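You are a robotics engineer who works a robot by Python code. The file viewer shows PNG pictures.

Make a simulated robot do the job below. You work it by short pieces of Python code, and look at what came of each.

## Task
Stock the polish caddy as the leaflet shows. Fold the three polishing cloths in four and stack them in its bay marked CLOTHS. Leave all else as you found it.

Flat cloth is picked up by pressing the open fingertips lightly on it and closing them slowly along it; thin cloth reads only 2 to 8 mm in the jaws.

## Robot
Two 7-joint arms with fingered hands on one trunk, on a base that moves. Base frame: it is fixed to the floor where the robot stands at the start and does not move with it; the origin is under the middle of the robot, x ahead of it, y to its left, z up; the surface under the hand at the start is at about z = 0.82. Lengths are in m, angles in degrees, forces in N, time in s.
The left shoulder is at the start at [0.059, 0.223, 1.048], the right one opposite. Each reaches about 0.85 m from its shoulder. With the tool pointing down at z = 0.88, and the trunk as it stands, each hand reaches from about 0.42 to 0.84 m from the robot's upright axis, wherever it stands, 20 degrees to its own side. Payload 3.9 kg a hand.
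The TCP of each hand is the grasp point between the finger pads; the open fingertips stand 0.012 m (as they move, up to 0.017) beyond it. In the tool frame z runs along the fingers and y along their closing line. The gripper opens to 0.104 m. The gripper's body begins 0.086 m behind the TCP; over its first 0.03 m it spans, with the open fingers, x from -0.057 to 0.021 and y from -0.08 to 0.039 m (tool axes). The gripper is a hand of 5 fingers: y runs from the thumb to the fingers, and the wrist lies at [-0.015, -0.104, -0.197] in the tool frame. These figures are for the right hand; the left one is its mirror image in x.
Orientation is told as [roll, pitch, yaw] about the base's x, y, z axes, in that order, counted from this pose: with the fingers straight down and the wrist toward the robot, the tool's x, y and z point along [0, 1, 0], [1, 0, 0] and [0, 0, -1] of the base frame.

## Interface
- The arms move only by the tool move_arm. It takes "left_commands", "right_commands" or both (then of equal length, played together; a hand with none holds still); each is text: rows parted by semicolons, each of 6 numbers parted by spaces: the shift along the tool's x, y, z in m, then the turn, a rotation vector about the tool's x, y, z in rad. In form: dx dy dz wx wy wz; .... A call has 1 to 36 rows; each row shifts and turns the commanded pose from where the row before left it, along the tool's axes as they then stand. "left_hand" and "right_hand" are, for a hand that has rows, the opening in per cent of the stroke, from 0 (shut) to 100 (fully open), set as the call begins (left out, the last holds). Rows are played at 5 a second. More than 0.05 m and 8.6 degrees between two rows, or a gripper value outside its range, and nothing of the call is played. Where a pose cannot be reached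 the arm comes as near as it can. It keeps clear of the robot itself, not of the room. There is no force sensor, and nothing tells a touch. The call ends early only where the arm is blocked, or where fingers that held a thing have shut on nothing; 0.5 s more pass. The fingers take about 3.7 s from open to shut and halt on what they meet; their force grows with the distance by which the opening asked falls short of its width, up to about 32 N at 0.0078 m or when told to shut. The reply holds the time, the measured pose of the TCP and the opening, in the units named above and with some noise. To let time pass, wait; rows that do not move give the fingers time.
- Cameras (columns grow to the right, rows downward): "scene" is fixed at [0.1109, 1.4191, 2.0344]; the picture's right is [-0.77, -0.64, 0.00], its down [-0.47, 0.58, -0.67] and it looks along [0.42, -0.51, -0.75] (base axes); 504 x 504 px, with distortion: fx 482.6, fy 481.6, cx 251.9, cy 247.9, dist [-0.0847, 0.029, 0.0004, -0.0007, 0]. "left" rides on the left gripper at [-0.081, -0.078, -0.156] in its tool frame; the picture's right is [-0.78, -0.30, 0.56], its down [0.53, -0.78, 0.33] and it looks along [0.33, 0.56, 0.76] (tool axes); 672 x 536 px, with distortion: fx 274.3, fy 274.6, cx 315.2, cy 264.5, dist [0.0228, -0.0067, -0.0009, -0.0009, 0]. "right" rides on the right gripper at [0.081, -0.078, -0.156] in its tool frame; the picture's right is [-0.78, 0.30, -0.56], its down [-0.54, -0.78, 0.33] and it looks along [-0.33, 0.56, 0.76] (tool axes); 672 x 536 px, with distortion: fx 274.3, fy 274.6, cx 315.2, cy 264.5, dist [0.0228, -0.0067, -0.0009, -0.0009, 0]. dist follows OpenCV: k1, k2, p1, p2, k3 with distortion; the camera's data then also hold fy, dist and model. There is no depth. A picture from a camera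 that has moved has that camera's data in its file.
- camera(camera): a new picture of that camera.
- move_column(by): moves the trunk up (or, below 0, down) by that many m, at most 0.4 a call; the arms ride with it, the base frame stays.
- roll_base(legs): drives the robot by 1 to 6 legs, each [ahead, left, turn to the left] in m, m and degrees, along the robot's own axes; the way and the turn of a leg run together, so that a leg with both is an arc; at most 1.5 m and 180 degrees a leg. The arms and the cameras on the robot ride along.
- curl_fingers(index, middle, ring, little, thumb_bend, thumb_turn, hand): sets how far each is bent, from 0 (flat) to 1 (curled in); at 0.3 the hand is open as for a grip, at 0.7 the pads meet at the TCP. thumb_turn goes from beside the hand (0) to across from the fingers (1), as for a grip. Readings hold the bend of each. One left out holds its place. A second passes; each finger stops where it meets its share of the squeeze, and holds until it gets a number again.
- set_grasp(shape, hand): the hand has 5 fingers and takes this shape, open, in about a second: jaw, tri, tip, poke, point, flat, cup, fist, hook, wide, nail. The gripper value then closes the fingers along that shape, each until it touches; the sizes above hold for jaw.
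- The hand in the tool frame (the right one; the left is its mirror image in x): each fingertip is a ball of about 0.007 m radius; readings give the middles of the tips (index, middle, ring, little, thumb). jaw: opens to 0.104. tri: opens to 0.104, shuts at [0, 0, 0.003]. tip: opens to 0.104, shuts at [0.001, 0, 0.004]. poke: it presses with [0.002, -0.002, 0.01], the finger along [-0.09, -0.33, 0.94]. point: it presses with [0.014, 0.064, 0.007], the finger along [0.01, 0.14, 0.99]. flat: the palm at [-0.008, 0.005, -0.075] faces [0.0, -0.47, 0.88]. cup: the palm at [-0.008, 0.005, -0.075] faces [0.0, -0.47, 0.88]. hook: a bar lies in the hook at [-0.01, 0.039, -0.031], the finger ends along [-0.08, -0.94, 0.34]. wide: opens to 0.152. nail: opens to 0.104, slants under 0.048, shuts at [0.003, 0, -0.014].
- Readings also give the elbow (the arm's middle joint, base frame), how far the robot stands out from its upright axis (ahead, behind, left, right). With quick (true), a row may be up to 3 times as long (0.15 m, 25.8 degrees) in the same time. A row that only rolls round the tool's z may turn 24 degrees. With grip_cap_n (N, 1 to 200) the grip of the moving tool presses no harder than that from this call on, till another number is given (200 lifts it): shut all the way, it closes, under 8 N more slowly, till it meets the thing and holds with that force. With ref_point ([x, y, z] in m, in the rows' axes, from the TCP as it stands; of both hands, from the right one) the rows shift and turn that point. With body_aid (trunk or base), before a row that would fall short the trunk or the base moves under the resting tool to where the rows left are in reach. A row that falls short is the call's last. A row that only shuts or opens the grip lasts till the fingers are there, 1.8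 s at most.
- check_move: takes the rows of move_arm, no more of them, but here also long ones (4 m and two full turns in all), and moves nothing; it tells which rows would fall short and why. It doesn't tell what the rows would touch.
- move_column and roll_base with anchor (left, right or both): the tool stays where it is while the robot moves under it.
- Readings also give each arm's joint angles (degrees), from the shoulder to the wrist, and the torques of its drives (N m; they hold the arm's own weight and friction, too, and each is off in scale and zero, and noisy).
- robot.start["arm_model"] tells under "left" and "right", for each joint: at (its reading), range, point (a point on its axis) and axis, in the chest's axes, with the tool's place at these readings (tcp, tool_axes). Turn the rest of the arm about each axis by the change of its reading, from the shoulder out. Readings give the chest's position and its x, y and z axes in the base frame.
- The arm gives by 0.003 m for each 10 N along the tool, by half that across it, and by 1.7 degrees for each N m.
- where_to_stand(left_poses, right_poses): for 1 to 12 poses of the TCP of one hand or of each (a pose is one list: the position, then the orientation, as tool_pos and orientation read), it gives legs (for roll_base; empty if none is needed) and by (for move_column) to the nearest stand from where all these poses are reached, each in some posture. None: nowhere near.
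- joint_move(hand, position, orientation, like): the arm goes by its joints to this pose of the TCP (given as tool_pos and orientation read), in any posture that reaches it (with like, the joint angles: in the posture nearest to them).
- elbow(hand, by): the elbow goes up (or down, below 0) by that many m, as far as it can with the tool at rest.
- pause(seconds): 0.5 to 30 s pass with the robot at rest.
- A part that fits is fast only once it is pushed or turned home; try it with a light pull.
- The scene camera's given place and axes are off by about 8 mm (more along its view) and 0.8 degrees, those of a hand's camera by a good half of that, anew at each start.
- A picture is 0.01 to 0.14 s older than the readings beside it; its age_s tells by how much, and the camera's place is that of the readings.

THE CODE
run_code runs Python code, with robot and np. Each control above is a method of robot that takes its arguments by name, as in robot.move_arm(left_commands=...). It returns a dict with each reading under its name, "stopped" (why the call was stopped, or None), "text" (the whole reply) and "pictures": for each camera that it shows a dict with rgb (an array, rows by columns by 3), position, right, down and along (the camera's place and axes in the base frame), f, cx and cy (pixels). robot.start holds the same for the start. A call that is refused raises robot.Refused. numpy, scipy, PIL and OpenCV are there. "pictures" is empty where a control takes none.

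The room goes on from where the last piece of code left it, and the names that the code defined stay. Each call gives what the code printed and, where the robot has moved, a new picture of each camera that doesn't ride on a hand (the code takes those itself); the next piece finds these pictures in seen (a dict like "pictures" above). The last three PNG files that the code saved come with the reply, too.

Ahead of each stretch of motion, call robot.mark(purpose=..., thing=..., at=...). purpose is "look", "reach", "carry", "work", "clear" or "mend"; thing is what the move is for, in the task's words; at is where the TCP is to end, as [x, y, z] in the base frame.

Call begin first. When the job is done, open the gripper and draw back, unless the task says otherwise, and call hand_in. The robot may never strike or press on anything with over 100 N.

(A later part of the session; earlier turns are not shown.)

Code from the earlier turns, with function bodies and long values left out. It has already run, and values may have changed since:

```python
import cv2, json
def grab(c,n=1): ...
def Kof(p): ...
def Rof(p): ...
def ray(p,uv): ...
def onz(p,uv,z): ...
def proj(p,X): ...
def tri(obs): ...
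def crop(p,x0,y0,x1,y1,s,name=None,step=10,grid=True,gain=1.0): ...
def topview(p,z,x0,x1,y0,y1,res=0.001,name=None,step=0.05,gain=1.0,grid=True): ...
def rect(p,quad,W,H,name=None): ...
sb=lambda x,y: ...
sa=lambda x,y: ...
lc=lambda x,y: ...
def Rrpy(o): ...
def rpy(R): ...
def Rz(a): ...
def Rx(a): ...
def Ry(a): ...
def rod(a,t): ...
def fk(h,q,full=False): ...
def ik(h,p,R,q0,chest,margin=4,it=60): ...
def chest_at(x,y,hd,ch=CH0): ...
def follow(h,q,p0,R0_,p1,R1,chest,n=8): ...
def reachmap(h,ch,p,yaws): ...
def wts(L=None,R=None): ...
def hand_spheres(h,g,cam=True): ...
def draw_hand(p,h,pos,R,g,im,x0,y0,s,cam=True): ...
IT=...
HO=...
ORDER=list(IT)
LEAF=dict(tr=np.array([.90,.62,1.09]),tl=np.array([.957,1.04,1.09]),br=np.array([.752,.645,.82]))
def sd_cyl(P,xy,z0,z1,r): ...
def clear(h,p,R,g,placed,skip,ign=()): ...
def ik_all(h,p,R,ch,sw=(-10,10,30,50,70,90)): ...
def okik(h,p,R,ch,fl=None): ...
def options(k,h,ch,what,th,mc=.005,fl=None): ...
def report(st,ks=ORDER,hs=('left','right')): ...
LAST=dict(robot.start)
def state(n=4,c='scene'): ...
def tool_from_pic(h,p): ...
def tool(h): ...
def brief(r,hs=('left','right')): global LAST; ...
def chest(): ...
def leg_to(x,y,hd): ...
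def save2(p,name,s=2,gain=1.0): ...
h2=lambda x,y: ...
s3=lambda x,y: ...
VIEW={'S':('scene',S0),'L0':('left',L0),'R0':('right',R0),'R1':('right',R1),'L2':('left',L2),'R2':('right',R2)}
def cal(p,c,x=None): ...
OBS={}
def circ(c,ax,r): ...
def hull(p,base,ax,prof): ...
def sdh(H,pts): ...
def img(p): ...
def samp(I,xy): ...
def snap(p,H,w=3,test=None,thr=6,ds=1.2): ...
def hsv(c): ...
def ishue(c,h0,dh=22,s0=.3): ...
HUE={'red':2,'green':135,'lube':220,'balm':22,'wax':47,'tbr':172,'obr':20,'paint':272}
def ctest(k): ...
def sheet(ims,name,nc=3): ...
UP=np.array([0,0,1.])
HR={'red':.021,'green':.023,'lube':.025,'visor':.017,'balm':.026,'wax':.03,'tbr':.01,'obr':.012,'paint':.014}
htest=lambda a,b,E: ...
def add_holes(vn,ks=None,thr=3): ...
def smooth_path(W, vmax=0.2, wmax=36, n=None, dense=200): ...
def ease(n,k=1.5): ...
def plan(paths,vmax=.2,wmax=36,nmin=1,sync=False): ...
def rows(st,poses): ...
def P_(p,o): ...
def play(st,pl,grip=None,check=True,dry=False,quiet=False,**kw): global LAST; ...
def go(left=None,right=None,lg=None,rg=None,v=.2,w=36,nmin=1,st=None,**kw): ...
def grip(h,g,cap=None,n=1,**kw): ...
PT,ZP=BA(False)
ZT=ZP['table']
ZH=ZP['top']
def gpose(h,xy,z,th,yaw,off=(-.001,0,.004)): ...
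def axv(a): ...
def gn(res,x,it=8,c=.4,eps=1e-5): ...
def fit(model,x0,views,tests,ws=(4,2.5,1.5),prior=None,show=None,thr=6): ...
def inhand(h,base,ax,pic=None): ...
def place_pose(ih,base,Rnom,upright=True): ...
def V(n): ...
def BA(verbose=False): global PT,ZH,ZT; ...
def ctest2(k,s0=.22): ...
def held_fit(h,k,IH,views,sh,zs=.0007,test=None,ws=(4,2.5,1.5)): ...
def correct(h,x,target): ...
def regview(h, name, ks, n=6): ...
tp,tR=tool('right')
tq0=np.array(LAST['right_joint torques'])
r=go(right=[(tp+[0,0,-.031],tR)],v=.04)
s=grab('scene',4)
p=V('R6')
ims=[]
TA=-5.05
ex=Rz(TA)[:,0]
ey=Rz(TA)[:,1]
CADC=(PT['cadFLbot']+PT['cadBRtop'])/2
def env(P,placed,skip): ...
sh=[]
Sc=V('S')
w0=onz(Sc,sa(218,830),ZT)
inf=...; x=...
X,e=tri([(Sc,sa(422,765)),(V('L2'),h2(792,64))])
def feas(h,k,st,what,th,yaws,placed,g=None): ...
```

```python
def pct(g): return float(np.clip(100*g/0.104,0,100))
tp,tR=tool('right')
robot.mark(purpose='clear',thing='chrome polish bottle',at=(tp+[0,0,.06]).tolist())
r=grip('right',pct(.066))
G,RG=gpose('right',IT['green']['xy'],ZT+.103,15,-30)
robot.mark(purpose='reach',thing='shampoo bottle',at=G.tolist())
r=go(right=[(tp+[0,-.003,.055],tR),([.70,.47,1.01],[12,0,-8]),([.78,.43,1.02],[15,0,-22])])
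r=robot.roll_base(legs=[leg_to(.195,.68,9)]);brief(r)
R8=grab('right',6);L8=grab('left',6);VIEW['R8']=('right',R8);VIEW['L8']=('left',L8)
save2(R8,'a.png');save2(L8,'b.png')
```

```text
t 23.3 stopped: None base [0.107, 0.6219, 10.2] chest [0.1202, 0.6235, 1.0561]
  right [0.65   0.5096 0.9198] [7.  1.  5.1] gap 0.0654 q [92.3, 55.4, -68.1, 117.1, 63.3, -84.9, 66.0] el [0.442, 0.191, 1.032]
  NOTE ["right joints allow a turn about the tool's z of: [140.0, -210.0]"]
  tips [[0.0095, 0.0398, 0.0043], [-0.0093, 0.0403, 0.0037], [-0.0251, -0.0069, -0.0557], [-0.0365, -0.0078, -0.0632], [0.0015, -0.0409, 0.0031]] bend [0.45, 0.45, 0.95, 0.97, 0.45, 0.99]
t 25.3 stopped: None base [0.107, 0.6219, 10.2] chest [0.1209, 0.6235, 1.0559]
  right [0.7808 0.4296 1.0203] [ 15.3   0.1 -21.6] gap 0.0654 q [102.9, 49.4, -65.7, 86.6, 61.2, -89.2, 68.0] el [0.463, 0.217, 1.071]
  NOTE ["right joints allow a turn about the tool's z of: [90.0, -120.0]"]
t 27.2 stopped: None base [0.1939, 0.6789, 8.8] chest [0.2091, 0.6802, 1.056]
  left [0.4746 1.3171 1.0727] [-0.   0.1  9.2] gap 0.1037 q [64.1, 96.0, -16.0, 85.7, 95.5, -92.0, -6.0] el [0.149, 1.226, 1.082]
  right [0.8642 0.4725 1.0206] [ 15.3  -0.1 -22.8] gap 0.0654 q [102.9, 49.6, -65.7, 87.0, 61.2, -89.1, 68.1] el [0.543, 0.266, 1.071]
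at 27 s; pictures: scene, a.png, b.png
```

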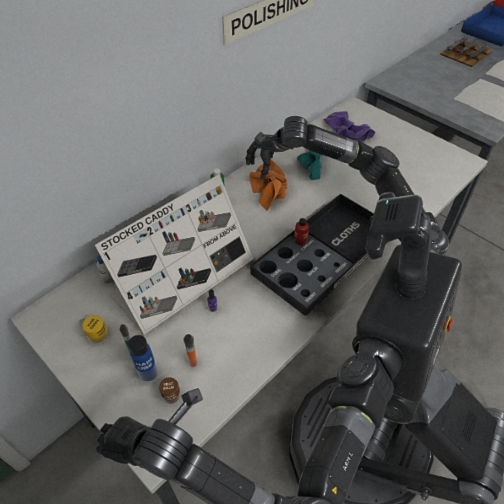

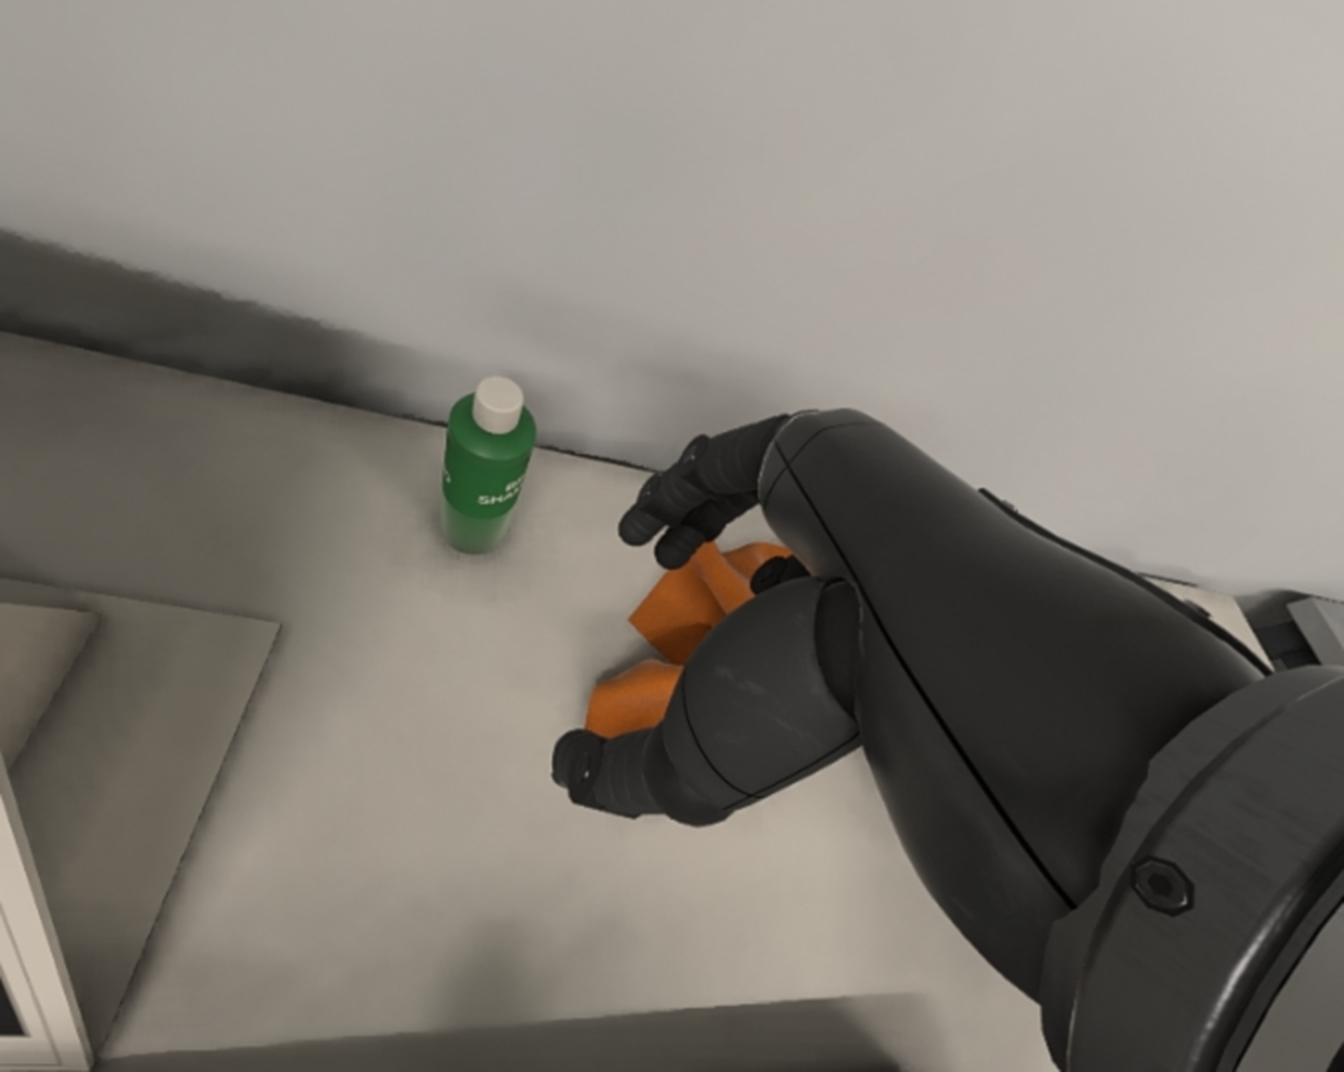

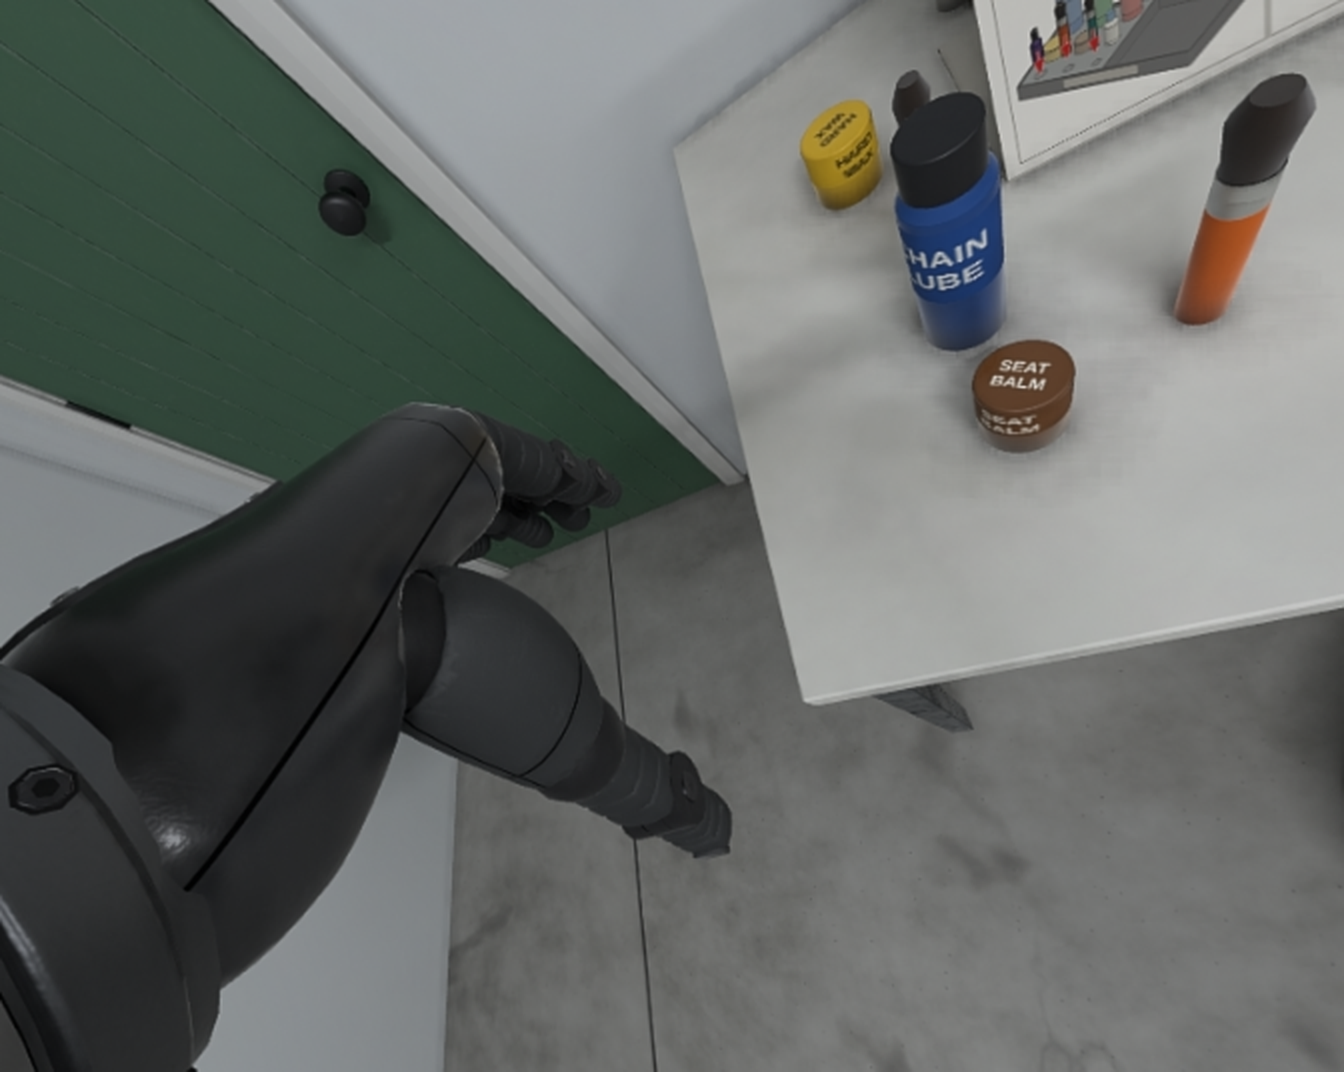

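```python
PLACED=['red']
def pathclear(h,W,g,skip=None,ign=(),st=None,carry=None):
    pl=plan({h:[st or tool(h)]+[P_(*a) for a in W]},.06,15)[h];o=[clear(h,p,R,g,PLACED,skip,ign) for p,R in pl];i=int(np.argmin([a[0] for a in o]))
    s='hand %.0f mm to %s at %d/%d'%(o[i][0]*1000,o[i][1],i,len(o))
    if carry is not None:
        k=skip;best=(9,'',0)
        for j,(p,R) in enumerate(pl):
            b=p+R@carry[0];a=R@carry[1];Pp=np.concatenate([circ(b+a*z,a,IT[k]['r'])[::6] for z in np.linspace(0,IT[k]['h']*.8,5)])
            for nm,d in env(Pp,PLACED,k).items():
                if nm=='table' or (nm=='caddy' and np.linalg.norm(b[:2]-HO[k])<.012): continue
                if d.min()<best[0]: best=(d.min(),nm,j)
        s+='; load %.0f mm to %s at %d'%(best[0]*1000,best[1],best[2])
    print(s)
def locate(k,views,sh=None,test=None):
    x,inf=fit(lambda x:[(np.r_[x[:2],ZT],UP,IT[k]['prof'])],IT[k]['xy'],views,[test or ctest(k)],show=sh);print(k,x,((x-IT[k]['xy'])*1000).round(1),inf);return x
IT['green']['xy']=locate('green',[V('R8')])
G,RG=gpose('right',IT['green']['xy'],ZT+.103,14,-30)
W=[(G+[-.035,-.02,.068],RG),(G+[-.004,-.005,.035],RG),(G,RG)]
pathclear('right',W,.069,'green');pathclear('right',W[:2],.069,None)
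r=go(right=W,v=.13,rg=pct(.069))
R9=grab('right',4);VIEW['R9']=('right',R9);sh=[]
x=locate('green',[V('R9')],sh);tp,tR=tool('right');print(tR.T@(np.r_[x,ZT+.103]-tp));sheet(sh,'b.png');save2(R9,'a.png')
```

```text
green [1.0011 0.5132] [-0.4  1.3] (69, 0.13)
hand 17 mm to wall at 17/18
hand 17 mm to green at 14/15
t 29.4 stopped: None base [0.1939, 0.6788, 8.8] chest [0.2101, 0.6811, 1.056]
  right [1.0017 0.5138 0.9312] [ 14.1   0.2 -29.9] gap 0.0687 q [100.0, 24.2, -71.5, 42.4, 52.2, -71.6, 61.7] el [0.604, 0.398, 1.058]
  NOTE ["right joints allow a turn about the tool's z of: [20.0, -60.0]"]
green [1.0012 0.514 ] [0.1 0.8] (58, 0.17)
[-0.0011 -0.0006  0.0037]
at 29 s; pictures: scene, b.png, a.png
```

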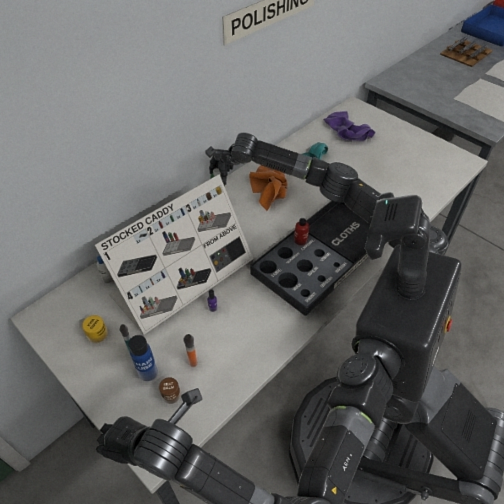

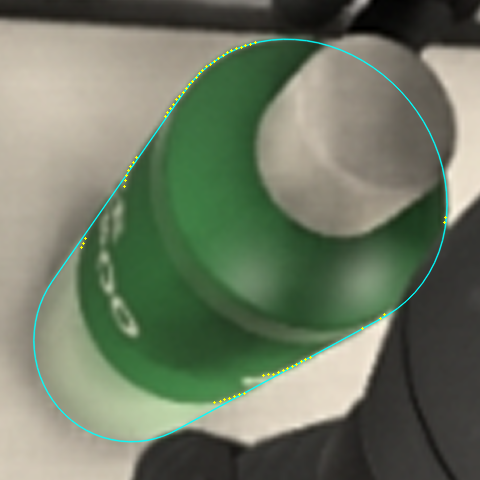

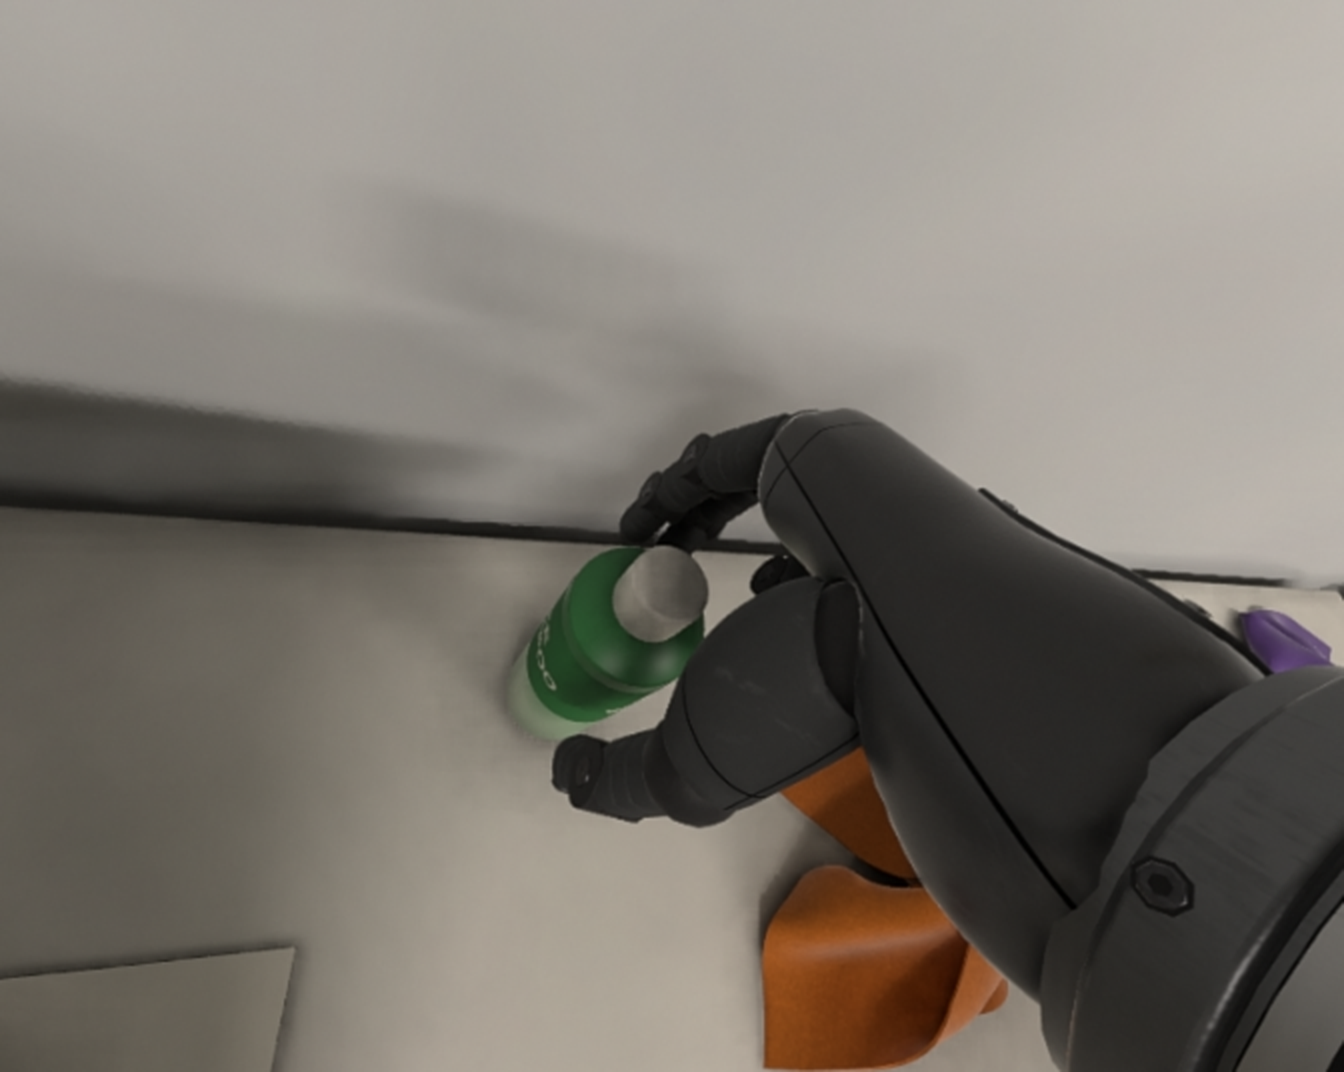

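```python
r=grip('right',0,cap=11)
R10=grab('right',5);sh=[]
x5,inf=fit(lambda x:[(np.r_[x[:2],ZT],axv(x[2:4]),IT['green']['prof'])],[*x,0,0],[cal(R10,'right')],[ctest2('green',.15)],prior=lambda x:x[2:4]/.02,show=sh);print(x5,inf,fit.sd)
IH=inhand('right',np.r_[x5[:2],ZT],axv(x5[2:4]),R10)
T,RT=place_pose(IH,np.r_[HO['green'],ZH+.007],Rrpy([14,0,25]))
tp,tR=tool('right')
W=[(tp+[-.006,-.004,.025],tR),([.93,.485,.985],[14,0,-15]),([.82,.51,.995],[14,0,10]),([.72,.57,.995],[14,0,22]),(T+[.012,0,.02],RT),(T,RT)]
pathclear('right',W,.046,'green',carry=IH);go(right=W,dry=True);sheet(sh,'b.png')
```

```text
t 31.4 stopped: None base [0.1939, 0.6788, 8.8] chest [0.2101, 0.6811, 1.056]
  right [1.0016 0.5138 0.931 ] [ 14.1   0.3 -29.9] gap 0.0406 q [100.0, 24.2, -71.4, 42.3, 52.2, -71.6, 61.7] el [0.604, 0.398, 1.058]
  NOTE ["right joints allow a turn about the tool's z of: [20.0, -60.0]"]
  tips [[0.0089, 0.0259, 0.004], [-0.0095, 0.0268, 0.0044], [-0.0242, -0.0083, -0.0616], [-0.0354, -0.0075, -0.0672], [-0.0001, -0.0279, 0.0028]] bend [0.55, 0.55, 0.99, 1.0, 0.55, 1.0]
[ 1.0071  0.5059 -0.0793  0.0749] (55, 0.39) [0.0003 0.0003 0.0027 0.0037]
hand 19 mm to wall at 0/37; load 21 mm to caddy at 33
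in reach, rows 13
at 31 s; pictures: scene, b.png
```

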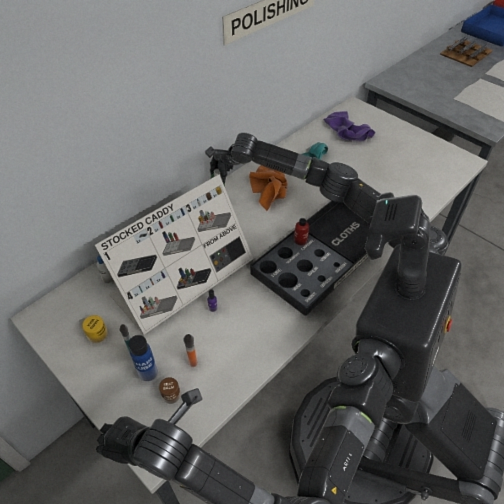

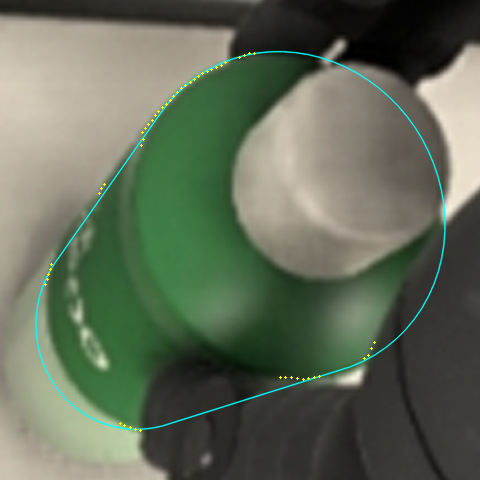

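```python
IH=inhand('right',np.r_[x,ZT],UP,R10)
T,RT=place_pose(IH,np.r_[HO['green'],ZH+.008],Rrpy([14,0,25]),False)
W[-2:]=[(T+[.012,0,.02],RT),(T,RT)]
robot.mark(purpose='carry',thing='shampoo bottle',at=(T-[0,0,.037]).tolist())
r=go(right=W,v=.17)
p=regview('right','R11',['lube','visor','balm','wax']);sh=[]
def ctest3(k,dh=45,s0=.1):
    return lambda a,b,E: ishue(a,HUE[k],dh,s0)&(a.max(1)>35)&(~ishue(b,HUE[k],dh,s0+.05)|(b.max(1)<30))
xa=held_fit('right','green',IH,[p],sh,test=ctest3('green'));sheet(sh,'b.png');save2(p,'a.png',gain=1.3)
```

```text
t 34.9 stopped: None base [0.1939, 0.6788, 8.8] chest [0.209, 0.6805, 1.0561]
  right [0.6527 0.5823 0.972 ] [13.8 -0.1 24.8] gap 0.0402 q [92.6, 61.4, -57.8, 126.4, 82.3, -79.2, 53.5] el [0.496, 0.216, 1.039]
  NOTE ["right joints allow a turn about the tool's z of: [160.0, -200.0]"]
reg [78, 75, 103, 113] 0.19 [-0.8 -0.6  0. ] [-0.02  0.02 -0.05]
foot-hole mm [-1.9  3.3  7.5] tilt deg [-1.9 -2. ] moved [-1.2  2.8  0.8] (134, 0.2) [0.1 0.1 0.4 2.  1.1]
at 35 s; pictures: scene, b.png, a.png
```

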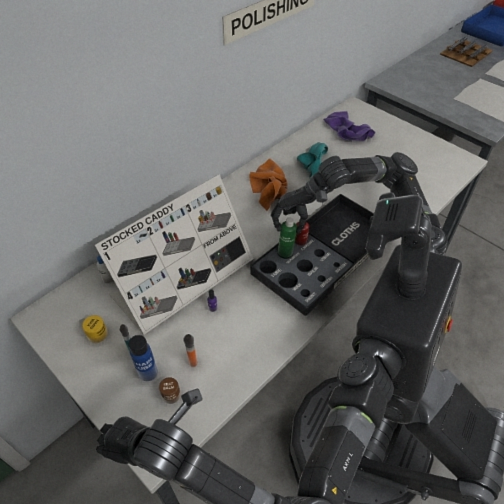

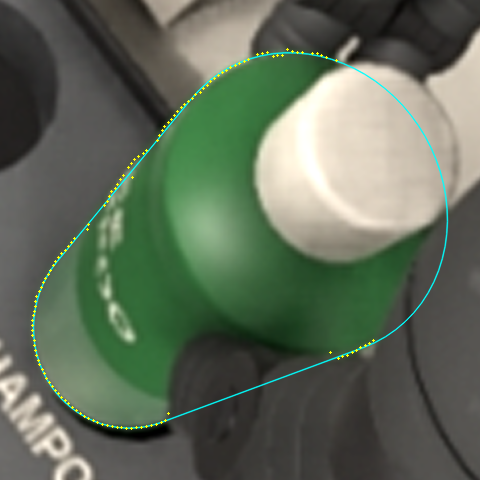

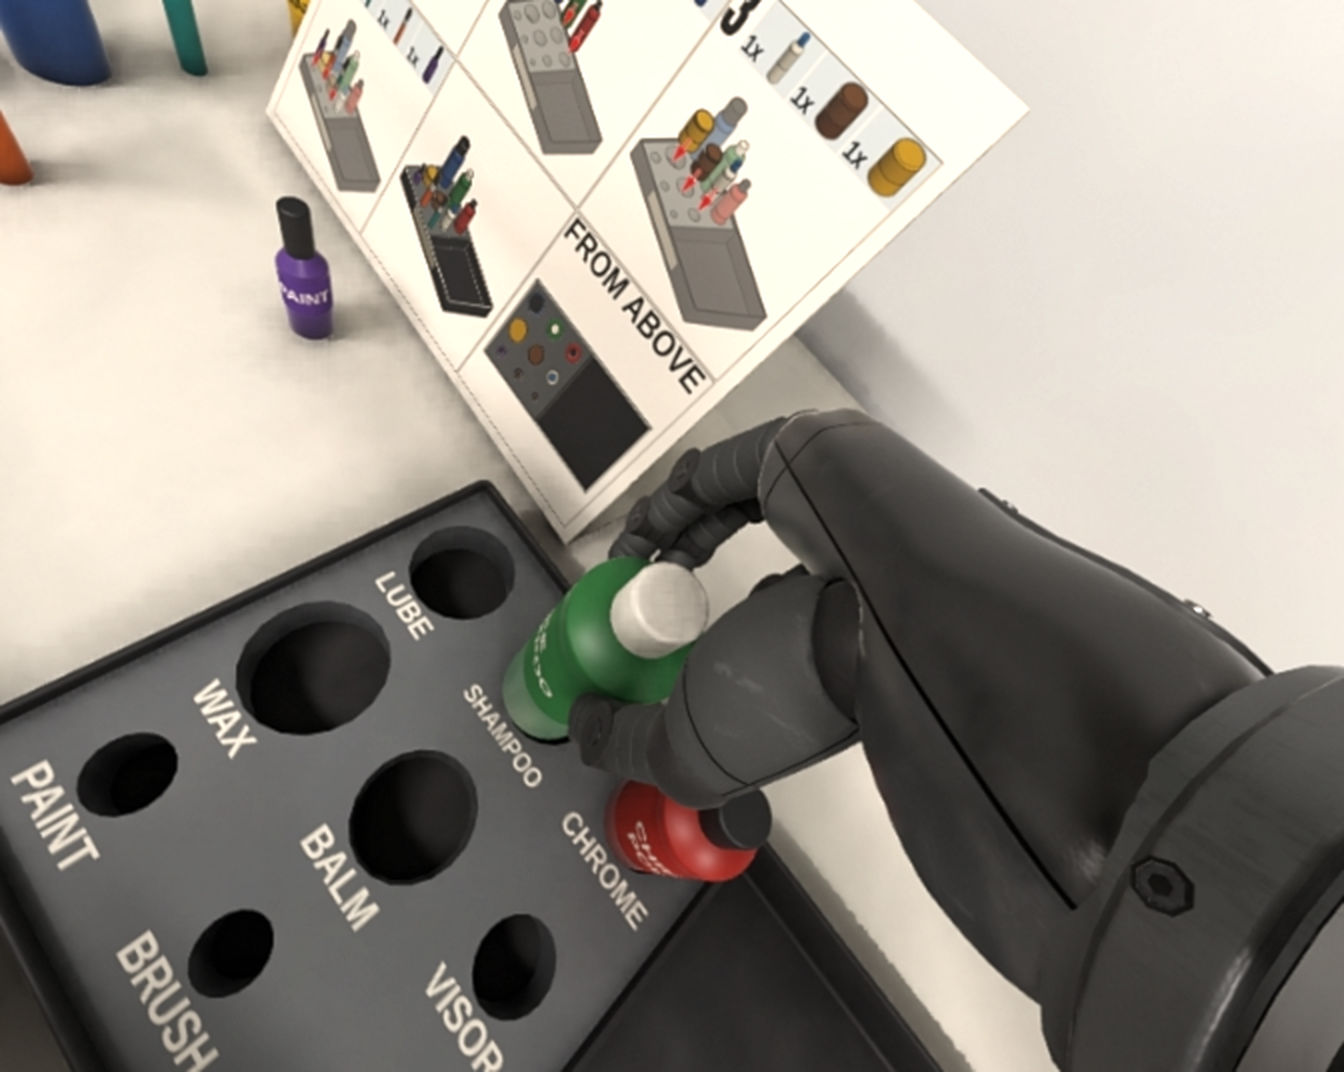

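```python
T,RT,IH=correct('right',xa,np.r_[HO['green'],ZH+.0025])
r=go(right=[(T,RT)],v=.03,nmin=2)
def mouth(h,k,name,ks,IH,gain=2.2):
    p=regview(h,name,ks);sh=[]
    x=held_fit(h,k,IH,[p],sh,test=ctest3(k) if k in HUE else None,ws=(1.2,1.))
    c=proj(p,np.r_[HO[k],ZH]);o=c-40;im=crop(p,o[0],o[1],o[0]+80.01,o[1]+80.01,6,grid=False,gain=gain);sh.append(im.copy())
    for cc,rr,col in((np.r_[HO[k],ZH],HR[k],(255,255,0)),(np.r_[HO[k],x[2]],IT[k]['prof'][0][1],(0,255,255))):
        uv=proj(p,circ(cc,UP,rr));cv2.polylines(im,[((uv-o)*6*16).astype(np.int32)],True,col,1,cv2.LINE_AA,4)
    sh.append(im);sheet(sh,'b.png');return x
xa=mouth('right','green','R12',['lube','visor','balm','wax'],IH)
```

```text
t 35.8 stopped: None base [0.1939, 0.6788, 8.8] chest [0.2091, 0.6805, 1.0561]
  right [0.6585 0.5822 0.9671] [12.6  2.5 24.7] gap 0.0402 q [93.2, 59.3, -58.9, 124.0, 82.7, -81.7, 52.5] el [0.506, 0.225, 1.04]
  NOTE ["right joints allow a turn about the tool's z of: [160.0, -200.0]"]
reg [82, 75, 105, 117] 0.19 [-1.  -0.3  0.2] [-0.02  0.02 -0.02]
foot-hole mm [ 0.5 -0.6  2.3] tilt deg [-0.4  0.1] moved [-0.   0.1 -0.3] (136, 0.19) [0.1 0.1 0.4 2.  1.1]
at 36 s; pictures: scene, b.png
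```

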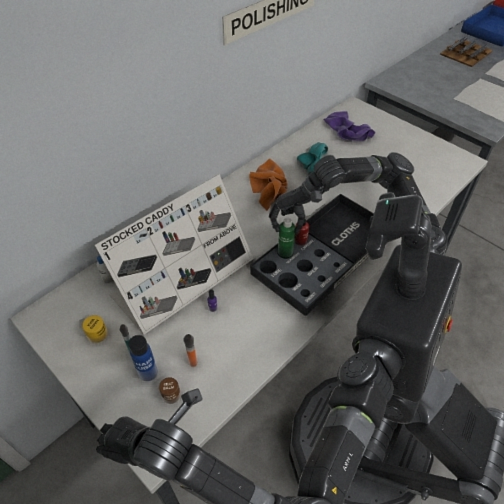

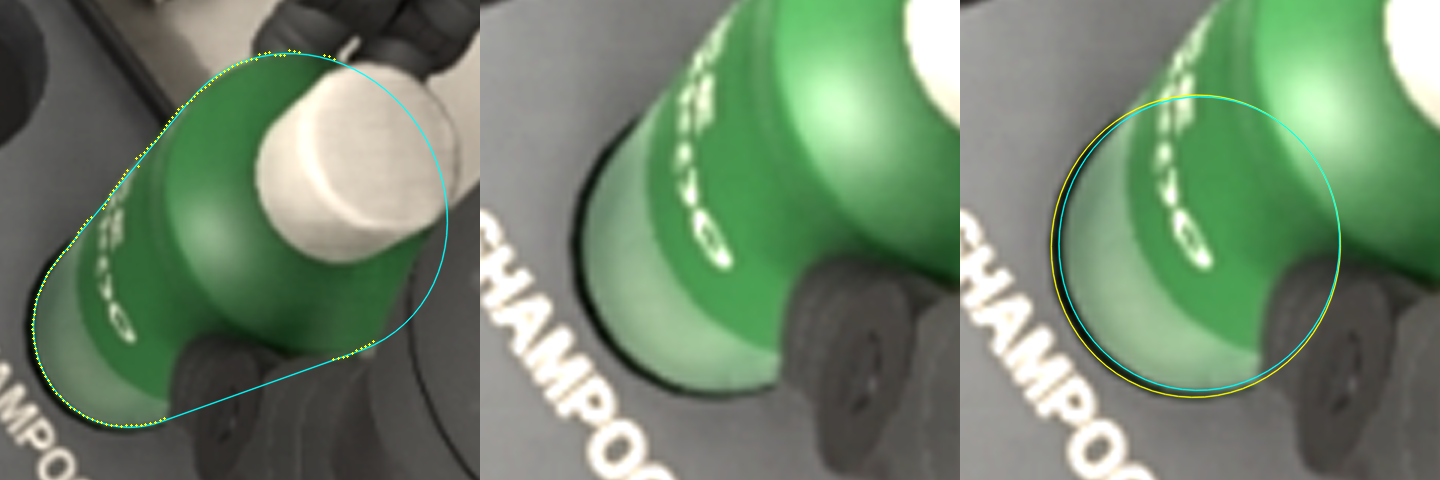

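```python
def insert(h,k,x,depth=.0292,fix=1.0):
    tp,tR=tool(h);d=(np.r_[HO[k],0]-np.r_[x[:2],0])*fix;tq0=np.array(LAST[h+'_joint torques'])
    end=tp+d+[0,0,ZH-depth-x[2]];hh=max(x[2]-ZH,0)
    poses=[(tp+d+[0,0,-min(hh*.4,.003)],tR),(tp+d+[0,0,-hh-.001],tR)]
    z0=poses[-1][0]
    for s in (.15,.4,.65,.88,1.): poses.append((z0+(end-z0)*s,tR))
    r=play({h:(tp,tR)},{h:poses});print('dtq',np.array(r[h+'_joint torques'])-tq0,'short mm',((tool(h)[0]-end)*1000).round(1))
    p=grab(h,3);s=grab('scene',3);c=proj(cal(p,h),np.r_[HO[k],ZH+.03]);cs=proj(cal(s,'scene'),np.r_[HO[k],ZH+.03])
    sheet([crop(p,c[0]-80,c[1]-80,c[0]+80.01,c[1]+80.01,4,grid=False,gain=1.6),crop(s,cs[0]-40,cs[1]-40,cs[0]+40.01,cs[1]+40.01,8,grid=False,gain=1.6)],'b.png')
insert('right','green',xa)
```

```text
t 37.4 stopped: None base [0.1939, 0.6788, 8.8] chest [0.209, 0.6804, 1.0562]
  right [0.6585 0.5833 0.9364] [12.6  2.4 24.7] gap 0.0402 q [90.2, 60.8, -62.0, 125.9, 78.8, -77.4, 53.1] el [0.499, 0.219, 1.031]
  NOTE ["right joints allow a turn about the tool's z of: [160.0, -210.0]"]
dtq [-1.53  0.98 -0.26  0.61  0.12  0.07 -0.01] short mm [0.5 0.5 0.8]
at 37 s; pictures: scene, b.png
```

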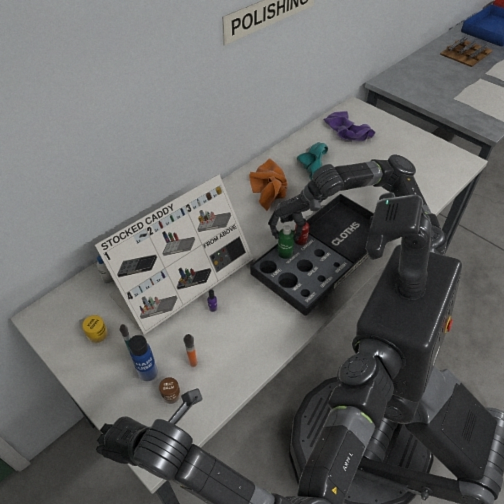

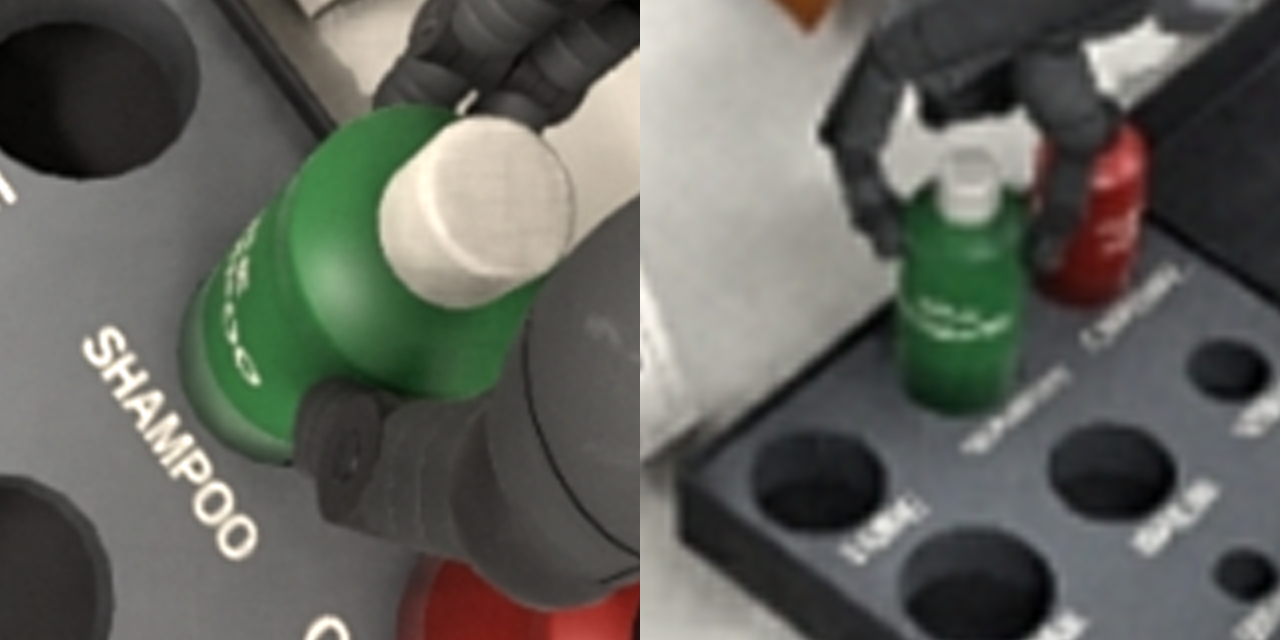

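```python
PLACED=['red','green']
add_holes('R11',['lube','visor','balm','wax','obr','paint'])
OBS['leafBR']['R11']=h2(565,544);OBS['leafTR']['R11']=h2(1030,109);OBS['leafBL']['R11']=h2(266,110);OBS['leafBL']['L8']=h2(1008,181)
OBS['tabFL']['L8']=h2(804,700);OBS['tabBL']['L8']=h2(675,149);OBS['balmtop']['L8']=h2(1022,375);OBS['lubetop']['L8']=h2(938,129)
OBS['standc'].update(R8=h2(280,623),R9=h2(295,947));OBS['greentop']['R8']=h2(499,394)
OBS['abv1']['R11']=h2(586,490);OBS['abv2']['R11']=h2(651,427)
OBS['tbrtop']={'S':sa(422,765),'L2':h2(792,64),'L8':h2(908,78)};OBS['obrtop']['L8']=h2(1276,90)
OBS['waxtop']={'S':sa(182,749),'L8':h2(836,127)};OBS['painttop']={'R11':h2(292,206),'S':sa(1127,483)}
BA();print({k:PT[k] for k in('tbrtop','obrtop','waxtop','painttop','leafTL','leafBL','leafTR')})
LEAF.update(tr=PT['leafTR'],tl=PT['leafTL'],br=PT['leafBR'])
IT['visor'].update(xy=np.array([1.035,.993]),gz=.078)
def armclear(h,p,R,E,placed,skip):
    sg=1 if h=='left' else -1;Wp=p+R@np.array([0.0143*sg,-0.104,-0.197]);P=np.array([Wp+(E-Wp)*t for t in np.linspace(0,1,7)])
    D=env(P,placed,skip);return min((d-.06).min() for d in D.values())
def bestik(h,p,R,ch,placed,skip):
    b=(-99,0)
    for s in ik_all(h,p,R,ch,sw=(30,50,70,90)):
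        if s['fl']==0 and s['tc']>.02 and s['d']<.618:
            c=armclear(h,p,R,s['E'],placed,skip)
            if c>.02 and s['mg']>b[0]: b=(s['mg'],c)
    return b
pl3=ORDER[:3];o=IT['visor'];cand=[]
for th in (0,15,30,45,60,75):
    row=[]
    for y in range(-110,31,10):
        p,R=gpose('left',o['xy'],ZT+o['gz'],th,y);c=clear('left',p,R,.055,pl3,'visor')[0];row.append('%4d'%(c*1000))
        if c>.008: cand.append((th,y,c,p,R))
    print(th,' '.join(row))
for th,y,c,p,R in cand:
    ok=[]
    for sy in (.8,.9,1.0,1.1):
        for hd in (-5,-20,-35,-50):
            sx=.474+(sy-1.336)*.0884-.205
            if bestik('left',p,R,chest_at(sx,sy,hd),pl3,'visor')[0]>8: ok.append((sy,hd))
    if ok: print(th,y,round(c*1000),ok)
```

```text
R11 lube [-0.1 -0.1] 0.0 (131, 0.1) 1.0 True
R11 visor [0.1 0.1] 0.1 (127, 0.1) 1.02 True
R11 balm [ 0.1 -0.1] 0.2 (174, 0.1) 1.01 True
R11 wax [ 0.  -0.1] 0.1 (190, 0.1) 1.01 True
R11 obr [ 0.2 -0. ] 0.2 (114, 0.1) 1.01 True
R11 paint [ 0.  -0.1] 0.2 (122, 0.1) 1.01 True
scene [-0.4 10.9 12.5] [ 0.68 -0.27 -0.28] +- [5.2 4.7 3.4] [0.18 0.2  0.15]
left [1.7 1.2 4.7] [ 0.04 -0.13 -0.18] +- [2.1 1.9 1.9] [0.18 0.19 0.14]
right [2.6 1.1 7.2] [0.11 0.32 0.04] +- [1.4 1.3 1.6] [0.14 0.16 0.14]
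{'table': 0.8218, 'top': 0.8563} [0.0028 0.0016]
{'S': 0.32, 'L0': 0.24, 'R0': 0.31, 'R1': 0.22, 'L2': 0.53, 'R2': 0.25, 'R3': 0.29, 'R4': 0.38, 'R6': 0.41, 'R8': 0.31, 'L8': 0.44, 'R9': 0.05, 'R11': 0.25}
purtip2 [ 0.9911 -0.153   0.8342] {'R0': (-0.3, 0.4), 'R1': (-0.1, 0.1), 'S': (-0.4, -1.3)}
{'tbrtop': array([0.785 , 1.1176, 0.959 ]), 'obrtop': array([0.634 , 1.0312, 0.9586]), 'waxtop': array([0.9063, 1.1421, 0.8774]), 'painttop': array([0.7102, 0.8646, 0.9065]), 'leafTL': array([0.9486, 1.0378, 1.0856]), 'leafBL': array([0.8002, 1.0602, 0.8256]), 'leafTR': array([0.885 , 0.6215, 1.0853])}
0    3   21    7   -9  -18  -25  -26  -26  -29  -42  -46  -47  -46  -42  -36
15  -45  -29  -11    8   -2  -18  -29  -30  -30  -30  -25  -34  -44  -41  -41
30  -91  -76  -58  -37  -13   -3   -3   -1  -12  -20  -23  -24  -22  -31  -44
45 -129 -116  -97  -75  -49  -20   -6   -4    1    9    0  -17  -27  -24  -28
60 -157 -145 -126 -103  -75  -44  -10   -3    1    9   19   27    8   -7  -11
75 -173 -161 -143 -119  -90  -57  -21    0    3   10   19   15   10   10    2
45 -20 9 [(0.9, -35), (0.9, -50), (1.0, -35), (1.0, -50), (1.1, -35), (1.1, -50)]
60 -20 9 [(1.0, -35), (1.0, -50), (1.1, -35), (1.1, -50)]
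60 -10 19 [(0.9, -20), (0.9, -35), (0.9, -50), (1.0, -20), (1.0, -35), (1.0, -50), (1.1, -20), (1.1, -35), (1.1, -50)]
60 0 27 [(0.9, -20), (0.9, -35), (0.9, -50), (1.0, -20), (1.0, -35), (1.0, -50), (1.1, -20), (1.1, -35), (1.1, -50)]
60 10 9 [(0.9, -20), (0.9, -35), (1.0, -5), (1.0, -20), (1.0, -35), (1.0, -50), (1.1, -5), (1.1, -20), (1.1, -35), (1.1, -50)]
75 -20 11 [(1.0, -35), (1.0, -50), (1.1, -35), (1.1, -50)]
75 -10 20 [(1.0, -20), (1.0, -35), (1.0, -50), (1.1, -20), (1.1, -35), (1.1, -50)]
at 37 s; pictures: none, as the robot has not moved
```

```python
IT['tbr'].update(xy=PT['tbrtop'][:2],h=.138,gz=.085);IT['obr'].update(xy=PT['obrtop'][:2],h=.138,gz=.085);IT['paint'].update(xy=PT['painttop'][:2],h=.085,gz=.072);IT['wax'].update(xy=PT['waxtop'][:2],h=.056,gz=.05);IT['balm']['gz']=.047;IT['visor']['gz']=.085
_hs=hand_spheres
def hand_spheres(h,g,cam=True):
    S=_hs('right',g,cam)
    if SHAPE[h]=='tri':
        S=np.r_[S[:18],S[36:]];E=[]
        for x,dz in((-.026,0),(-.041,-.008)):
            for a,r in(([x,.022,-.066],.013),([x,.022,-.045+dz],.012),([x,.018,-.024+dz],.011),([x,.003,-.03+dz],.01),([x+.002,-.007,-.055+dz],.009)): E.append(a+[r])
        S=np.r_[S,E]
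    if h=='left': S[:,0]*=-1
    return S
SHAPE={'left':'tri','right':'tri'}
def ctab(k,ths,yaws,what='place'):
    i=ORDER.index(k);o=IT[k];print(k,what,'   ',' '.join('%4d'%y for y in yaws))
    for th in ths:
        print('      th %3d'%th,' '.join('%4d'%(1000*clear('left',*gpose('left',HO[k] if what=='place' else o['xy'],ZT+o['gz']+(.004 if what=='place' else 0),th,y),2*o['r']+(.012 if what=='place' else .022),ORDER[:i],k,('caddy','table') if o['gz']<.06 else ())[0]) for y in yaws))
Y=range(-110,91,10)
ctab('visor',(50,60),Y)
for k in ORDER[4:]: ctab(k,(0,15,30),Y)
```

```text
visor place     -110 -100  -90  -80  -70  -60  -50  -40  -30  -20  -10    0   10   20   30   40   50   60   70   80   90
      th  50  -10  -17  -17  -21  -26  -26  -22  -24  -16   -4    4    9    9   13   18   25   27   27   27   27   27
      th  60  -16  -23  -24  -27  -31  -46  -34  -27  -17   -4    4    7    8   13   18   18   18   18   18   18   18
balm place     -110 -100  -90  -80  -70  -60  -50  -40  -30  -20  -10    0   10   20   30   40   50   60   70   80   90
      th   0  -11  -11  -11  -11   -5   -3    0    4   -4  -11  -14  -13  -14   -9   -1    8   14    7    2    0    0
      th  15  -16  -13  -19  -21  -21  -14   -5   -5  -14  -16  -12  -13   -8    0   10   18   21   16   10    3    0
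      th  30  -23  -30  -33  -38  -28  -19  -12  -15  -20  -16  -14   -8    0    8   14   19   22   16   12    8    3
wax place     -110 -100  -90  -80  -70  -60  -50  -40  -30  -20  -10    0   10   20   30   40   50   60   70   80   90
      th   0    0    2   -2   -5   -6   -6   -3    1   -6  -14  -18  -16  -18  -13   -4    5   13   11    6    4    4
      th  15  -25  -22  -21  -26  -25  -18   -8   -8  -16  -20  -16  -16  -11   -2    6   14   17   11    6    4    4
      th  30  -31  -35  -36  -43  -31  -19  -12  -17  -24  -20  -18  -11   -3    3    8   15   17   11    7    4    4
tbr place     -110 -100  -90  -80  -70  -60  -50  -40  -30  -20  -10    0   10   20   30   40   50   60   70   80   90
      th   0   17   14   12    7    6    8   13   12    4    0    0    0    0    3   11   19   25   30   35   38   38
      th  15    8    2    0   -1   -1    3   10    3   -3   -4    1    0    5   12   19   23   28   32   35   35   35
      th  30    0   -2   -5  -12  -12   -2    1   -4   -8   -2    0    4   12   19   22   26   29   33   33   33   33
obr place     -110 -100  -90  -80  -70  -60  -50  -40  -30  -20  -10    0   10   20   30   40   50   60   70   80   90
      th   0    0    0    0    0    4   12   20   27   31   31   32   32   31   32   33   28   22   16   12   10   11
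      th  15   -2    1    1    5   13   22   30   29   29   29   30   32   33   33   34   35   35   28   21   15   10
      th  30   -1    0    5   13   22   29   29   27   27   27   28   29   32   33   33   33   33   33   29   23   15
paint place     -110 -100  -90  -80  -70  -60  -50  -40  -30  -20  -10    0   10   20   30   40   50   60   70   80   90
      th   0   -2   -2   -2   -2    2    9   14   12   12   12   13   13   12   13   14   16   18   12    8    5    5
      th  15   -4   -1   -1    3   10   15   13   11   10   10   11   13   14   14   15   17   20   22   18   12    6
      th  30   -3   -2    3   11   16   15   12   10    8    8    9   11   14   16   17   19   20   20   20   20   12
at 37 s; pictures: none, as the robot has not moved
```

```python
def iktab(k,th,st,what):
    o=IT[k];i=ORDER.index(k);ch=chest_at(*st);out=[]
    for y in range(-110,91,10):
        p,R=gpose('left',HO[k] if what=='place' else o['xy'],ZT+o['gz']+.004,th,y)
        if min(bestik('left',p+[0,0,dz],R,ch,ORDER[:i],k)[0] for dz in(0,.05))>6: out.append(y)
    return (out[0],out[-1]) if out else None
for st in [(.194,.679,8.8),(.15,.7,-5),(.15,.7,-25),(.12,.6,-5),(.1,.7,-25),(.18,.8,-25),(.2,.85,-15),(.1,.8,-30),(.05,.6,-5)]:
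    print(st,'visor',iktab('visor',58,st,'place'),' | '.join('%s %s>%s'%(k,iktab(k,th,st,'pick'),iktab(k,th,st,'place')) for k,th in(('balm',25),('wax',25),('tbr',15),('obr',10),('paint',10))))
```

```text
(0.194, 0.679, 8.8) visor (-30, 10) balm (-70, 90)>(-60, 20) | wax (30, 90)>(-110, 20) | tbr (-30, 90)>(-110, -30) | obr (-110, 60)>(-110, -30) | paint (-110, 40)>(-110, -10)
(0.15, 0.7, -5) visor (-30, 30) balm (-70, 80)>(-60, 20) | wax (20, 90)>(-110, 20) | tbr (-40, 90)>(-110, -10) | obr (-110, 60)>(-110, -10) | paint (-110, 40)>(-110, -10)
(0.15, 0.7, -25) visor None balm (-40, 70)>(-60, 10) | wax (10, 90)>(-110, -40) | tbr (-50, 60)>(-110, -20) | obr (-80, 30)>(-110, -60) | paint (-110, 50)>(-110, -80)
(0.12, 0.6, -5) visor (-30, 30) balm (-40, 90)>(-60, 20) | wax None>(-110, 30) | tbr (0, 90)>(-110, 0) | obr (-90, 80)>(-110, 0) | paint (-100, 60)>(-110, -40)
(0.1, 0.7, -25) visor (-30, 20) balm (-50, 70)>(-60, 20) | wax (30, 90)>(-110, -10) | tbr (-30, 90)>(-110, -10) | obr (-70, 30)>(-110, -10) | paint (-110, 50)>(-110, -60)
(0.18, 0.8, -25) visor (0, 10) balm (-60, 20)>(-10, 0) | wax (-20, 90)>(-110, -30) | tbr (-90, 60)>(-110, -20) | obr (-90, -20)>(-110, -30) | paint (-110, 30)>(-110, -60)
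(0.2, 0.85, -15) visor (10, 20) balm (-110, 0)>(0, 10) | wax (-30, 90)>None | tbr (-100, 70)>(-110, -20) | obr (-110, -30)>(-110, -20) | paint (-110, 20)>(-110, -20)
(0.1, 0.8, -30) visor (0, 20) balm (-60, 40)>(-60, 10) | wax (0, 90)>(-110, 10) | tbr (-60, 90)>(-110, -10) | obr (-110, 20)>(-110, -20) | paint (-110, 40)>(-110, -10)
(0.05, 0.6, -5) visor (-30, 50) balm (-20, 90)>(-60, 40) | wax None>(-110, 40) | tbr (40, 70)>(-110, 10) | obr (-60, 90)>(-110, 10) | paint (-60, 70)>(-110, 20)
at 37 s; pictures: none, as the robot has not moved
```

```python
tp,tR=tool('right')
robot.mark(purpose='clear',thing='shampoo bottle',at=[.69,.37,1.07])
r=grip('right',pct(.068))
r=robot.set_grasp(shape='tri',hand='left')
IT['lube']['gz']=.143
IT['lube']['xy']=locate('lube',[V('L8'),V('L2')])
G,RG=gpose('left',IT['lube']['xy'],ZT+.143,8,30)
WR=[(tp+[-.002,-.004,.06],tR),([.665,.50,1.055],[14,0,35]),([.69,.37,1.07],[15,0,58])]
WL=[([.62,1.20,1.06],[-5,0,22]),(G+[-.008,.008,.05],RG)]
pathclear('right',WR,.068);pathclear('left',WL,.066);pathclear('left',WL+[(G,RG)],.066,'lube')
robot.mark(purpose='reach',thing='chain lube can',at=G.tolist())
r=go(left=WL,right=WR,lg=pct(.066),v=.16)
p=grab('left',6);VIEW['L13']=('left',p);save2(p,'a.png',gain=1.2);sh=[]
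x=locate('lube',[V('L13')],sh);sheet(sh,'b.png')
```

```text
t 39.1 stopped: None base [0.1939, 0.6788, 8.8] chest [0.2088, 0.6805, 1.0562]
  right [0.6581 0.5839 0.9357] [12.6  2.4 24.7] gap 0.0687 q [90.1, 60.7, -62.0, 125.9, 78.7, -77.4, 53.2] el [0.499, 0.219, 1.03]
  NOTE ["right joints allow a turn about the tool's z of: [160.0, -210.0]"]
  tips [[0.0085, 0.0412, 0.0038], [-0.0081, 0.0417, 0.0041], [-0.0248, -0.008, -0.0556], [-0.037, -0.008, -0.0621], [0.0001, -0.042, 0.0037]] bend [0.44, 0.44, 0.96, 0.96, 0.43, 0.99]
lube [0.7047 1.1333] [ 2.9 -0.2] (218, 0.5)
hand 5 mm to green at 0/27
hand 32 mm to lube at 26/27
hand 33 mm to tbr at 30/31
t 43.4 stopped: None base [0.1939, 0.6788, 8.8] chest [0.2102, 0.6792, 1.0562]
  left [0.6965 1.1403 1.0203] [-8.   0.1 29.9] gap 0.0659 q [83.3, 53.1, -32.9, 93.7, 55.3, -102.6, 42.8] el [0.371, 1.19, 1.008]
  right [0.6904 0.369  1.0689] [15.4 -0.2 58.1] gap 0.0687 q [98.3, 68.0, -47.1, 80.3, 115.7, -104.9, -18.1] el [0.464, 0.192, 1.061]
  NOTE ["left joints allow a turn about the tool's z of: [110.0, -110.0]", "right joints allow a turn about the tool's z of: [150.0, -30.0]"]
lube [0.7059 1.1335] [1.2 0.2] (66, 0.28)
at 43 s; pictures: scene, a.png, b.png
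```

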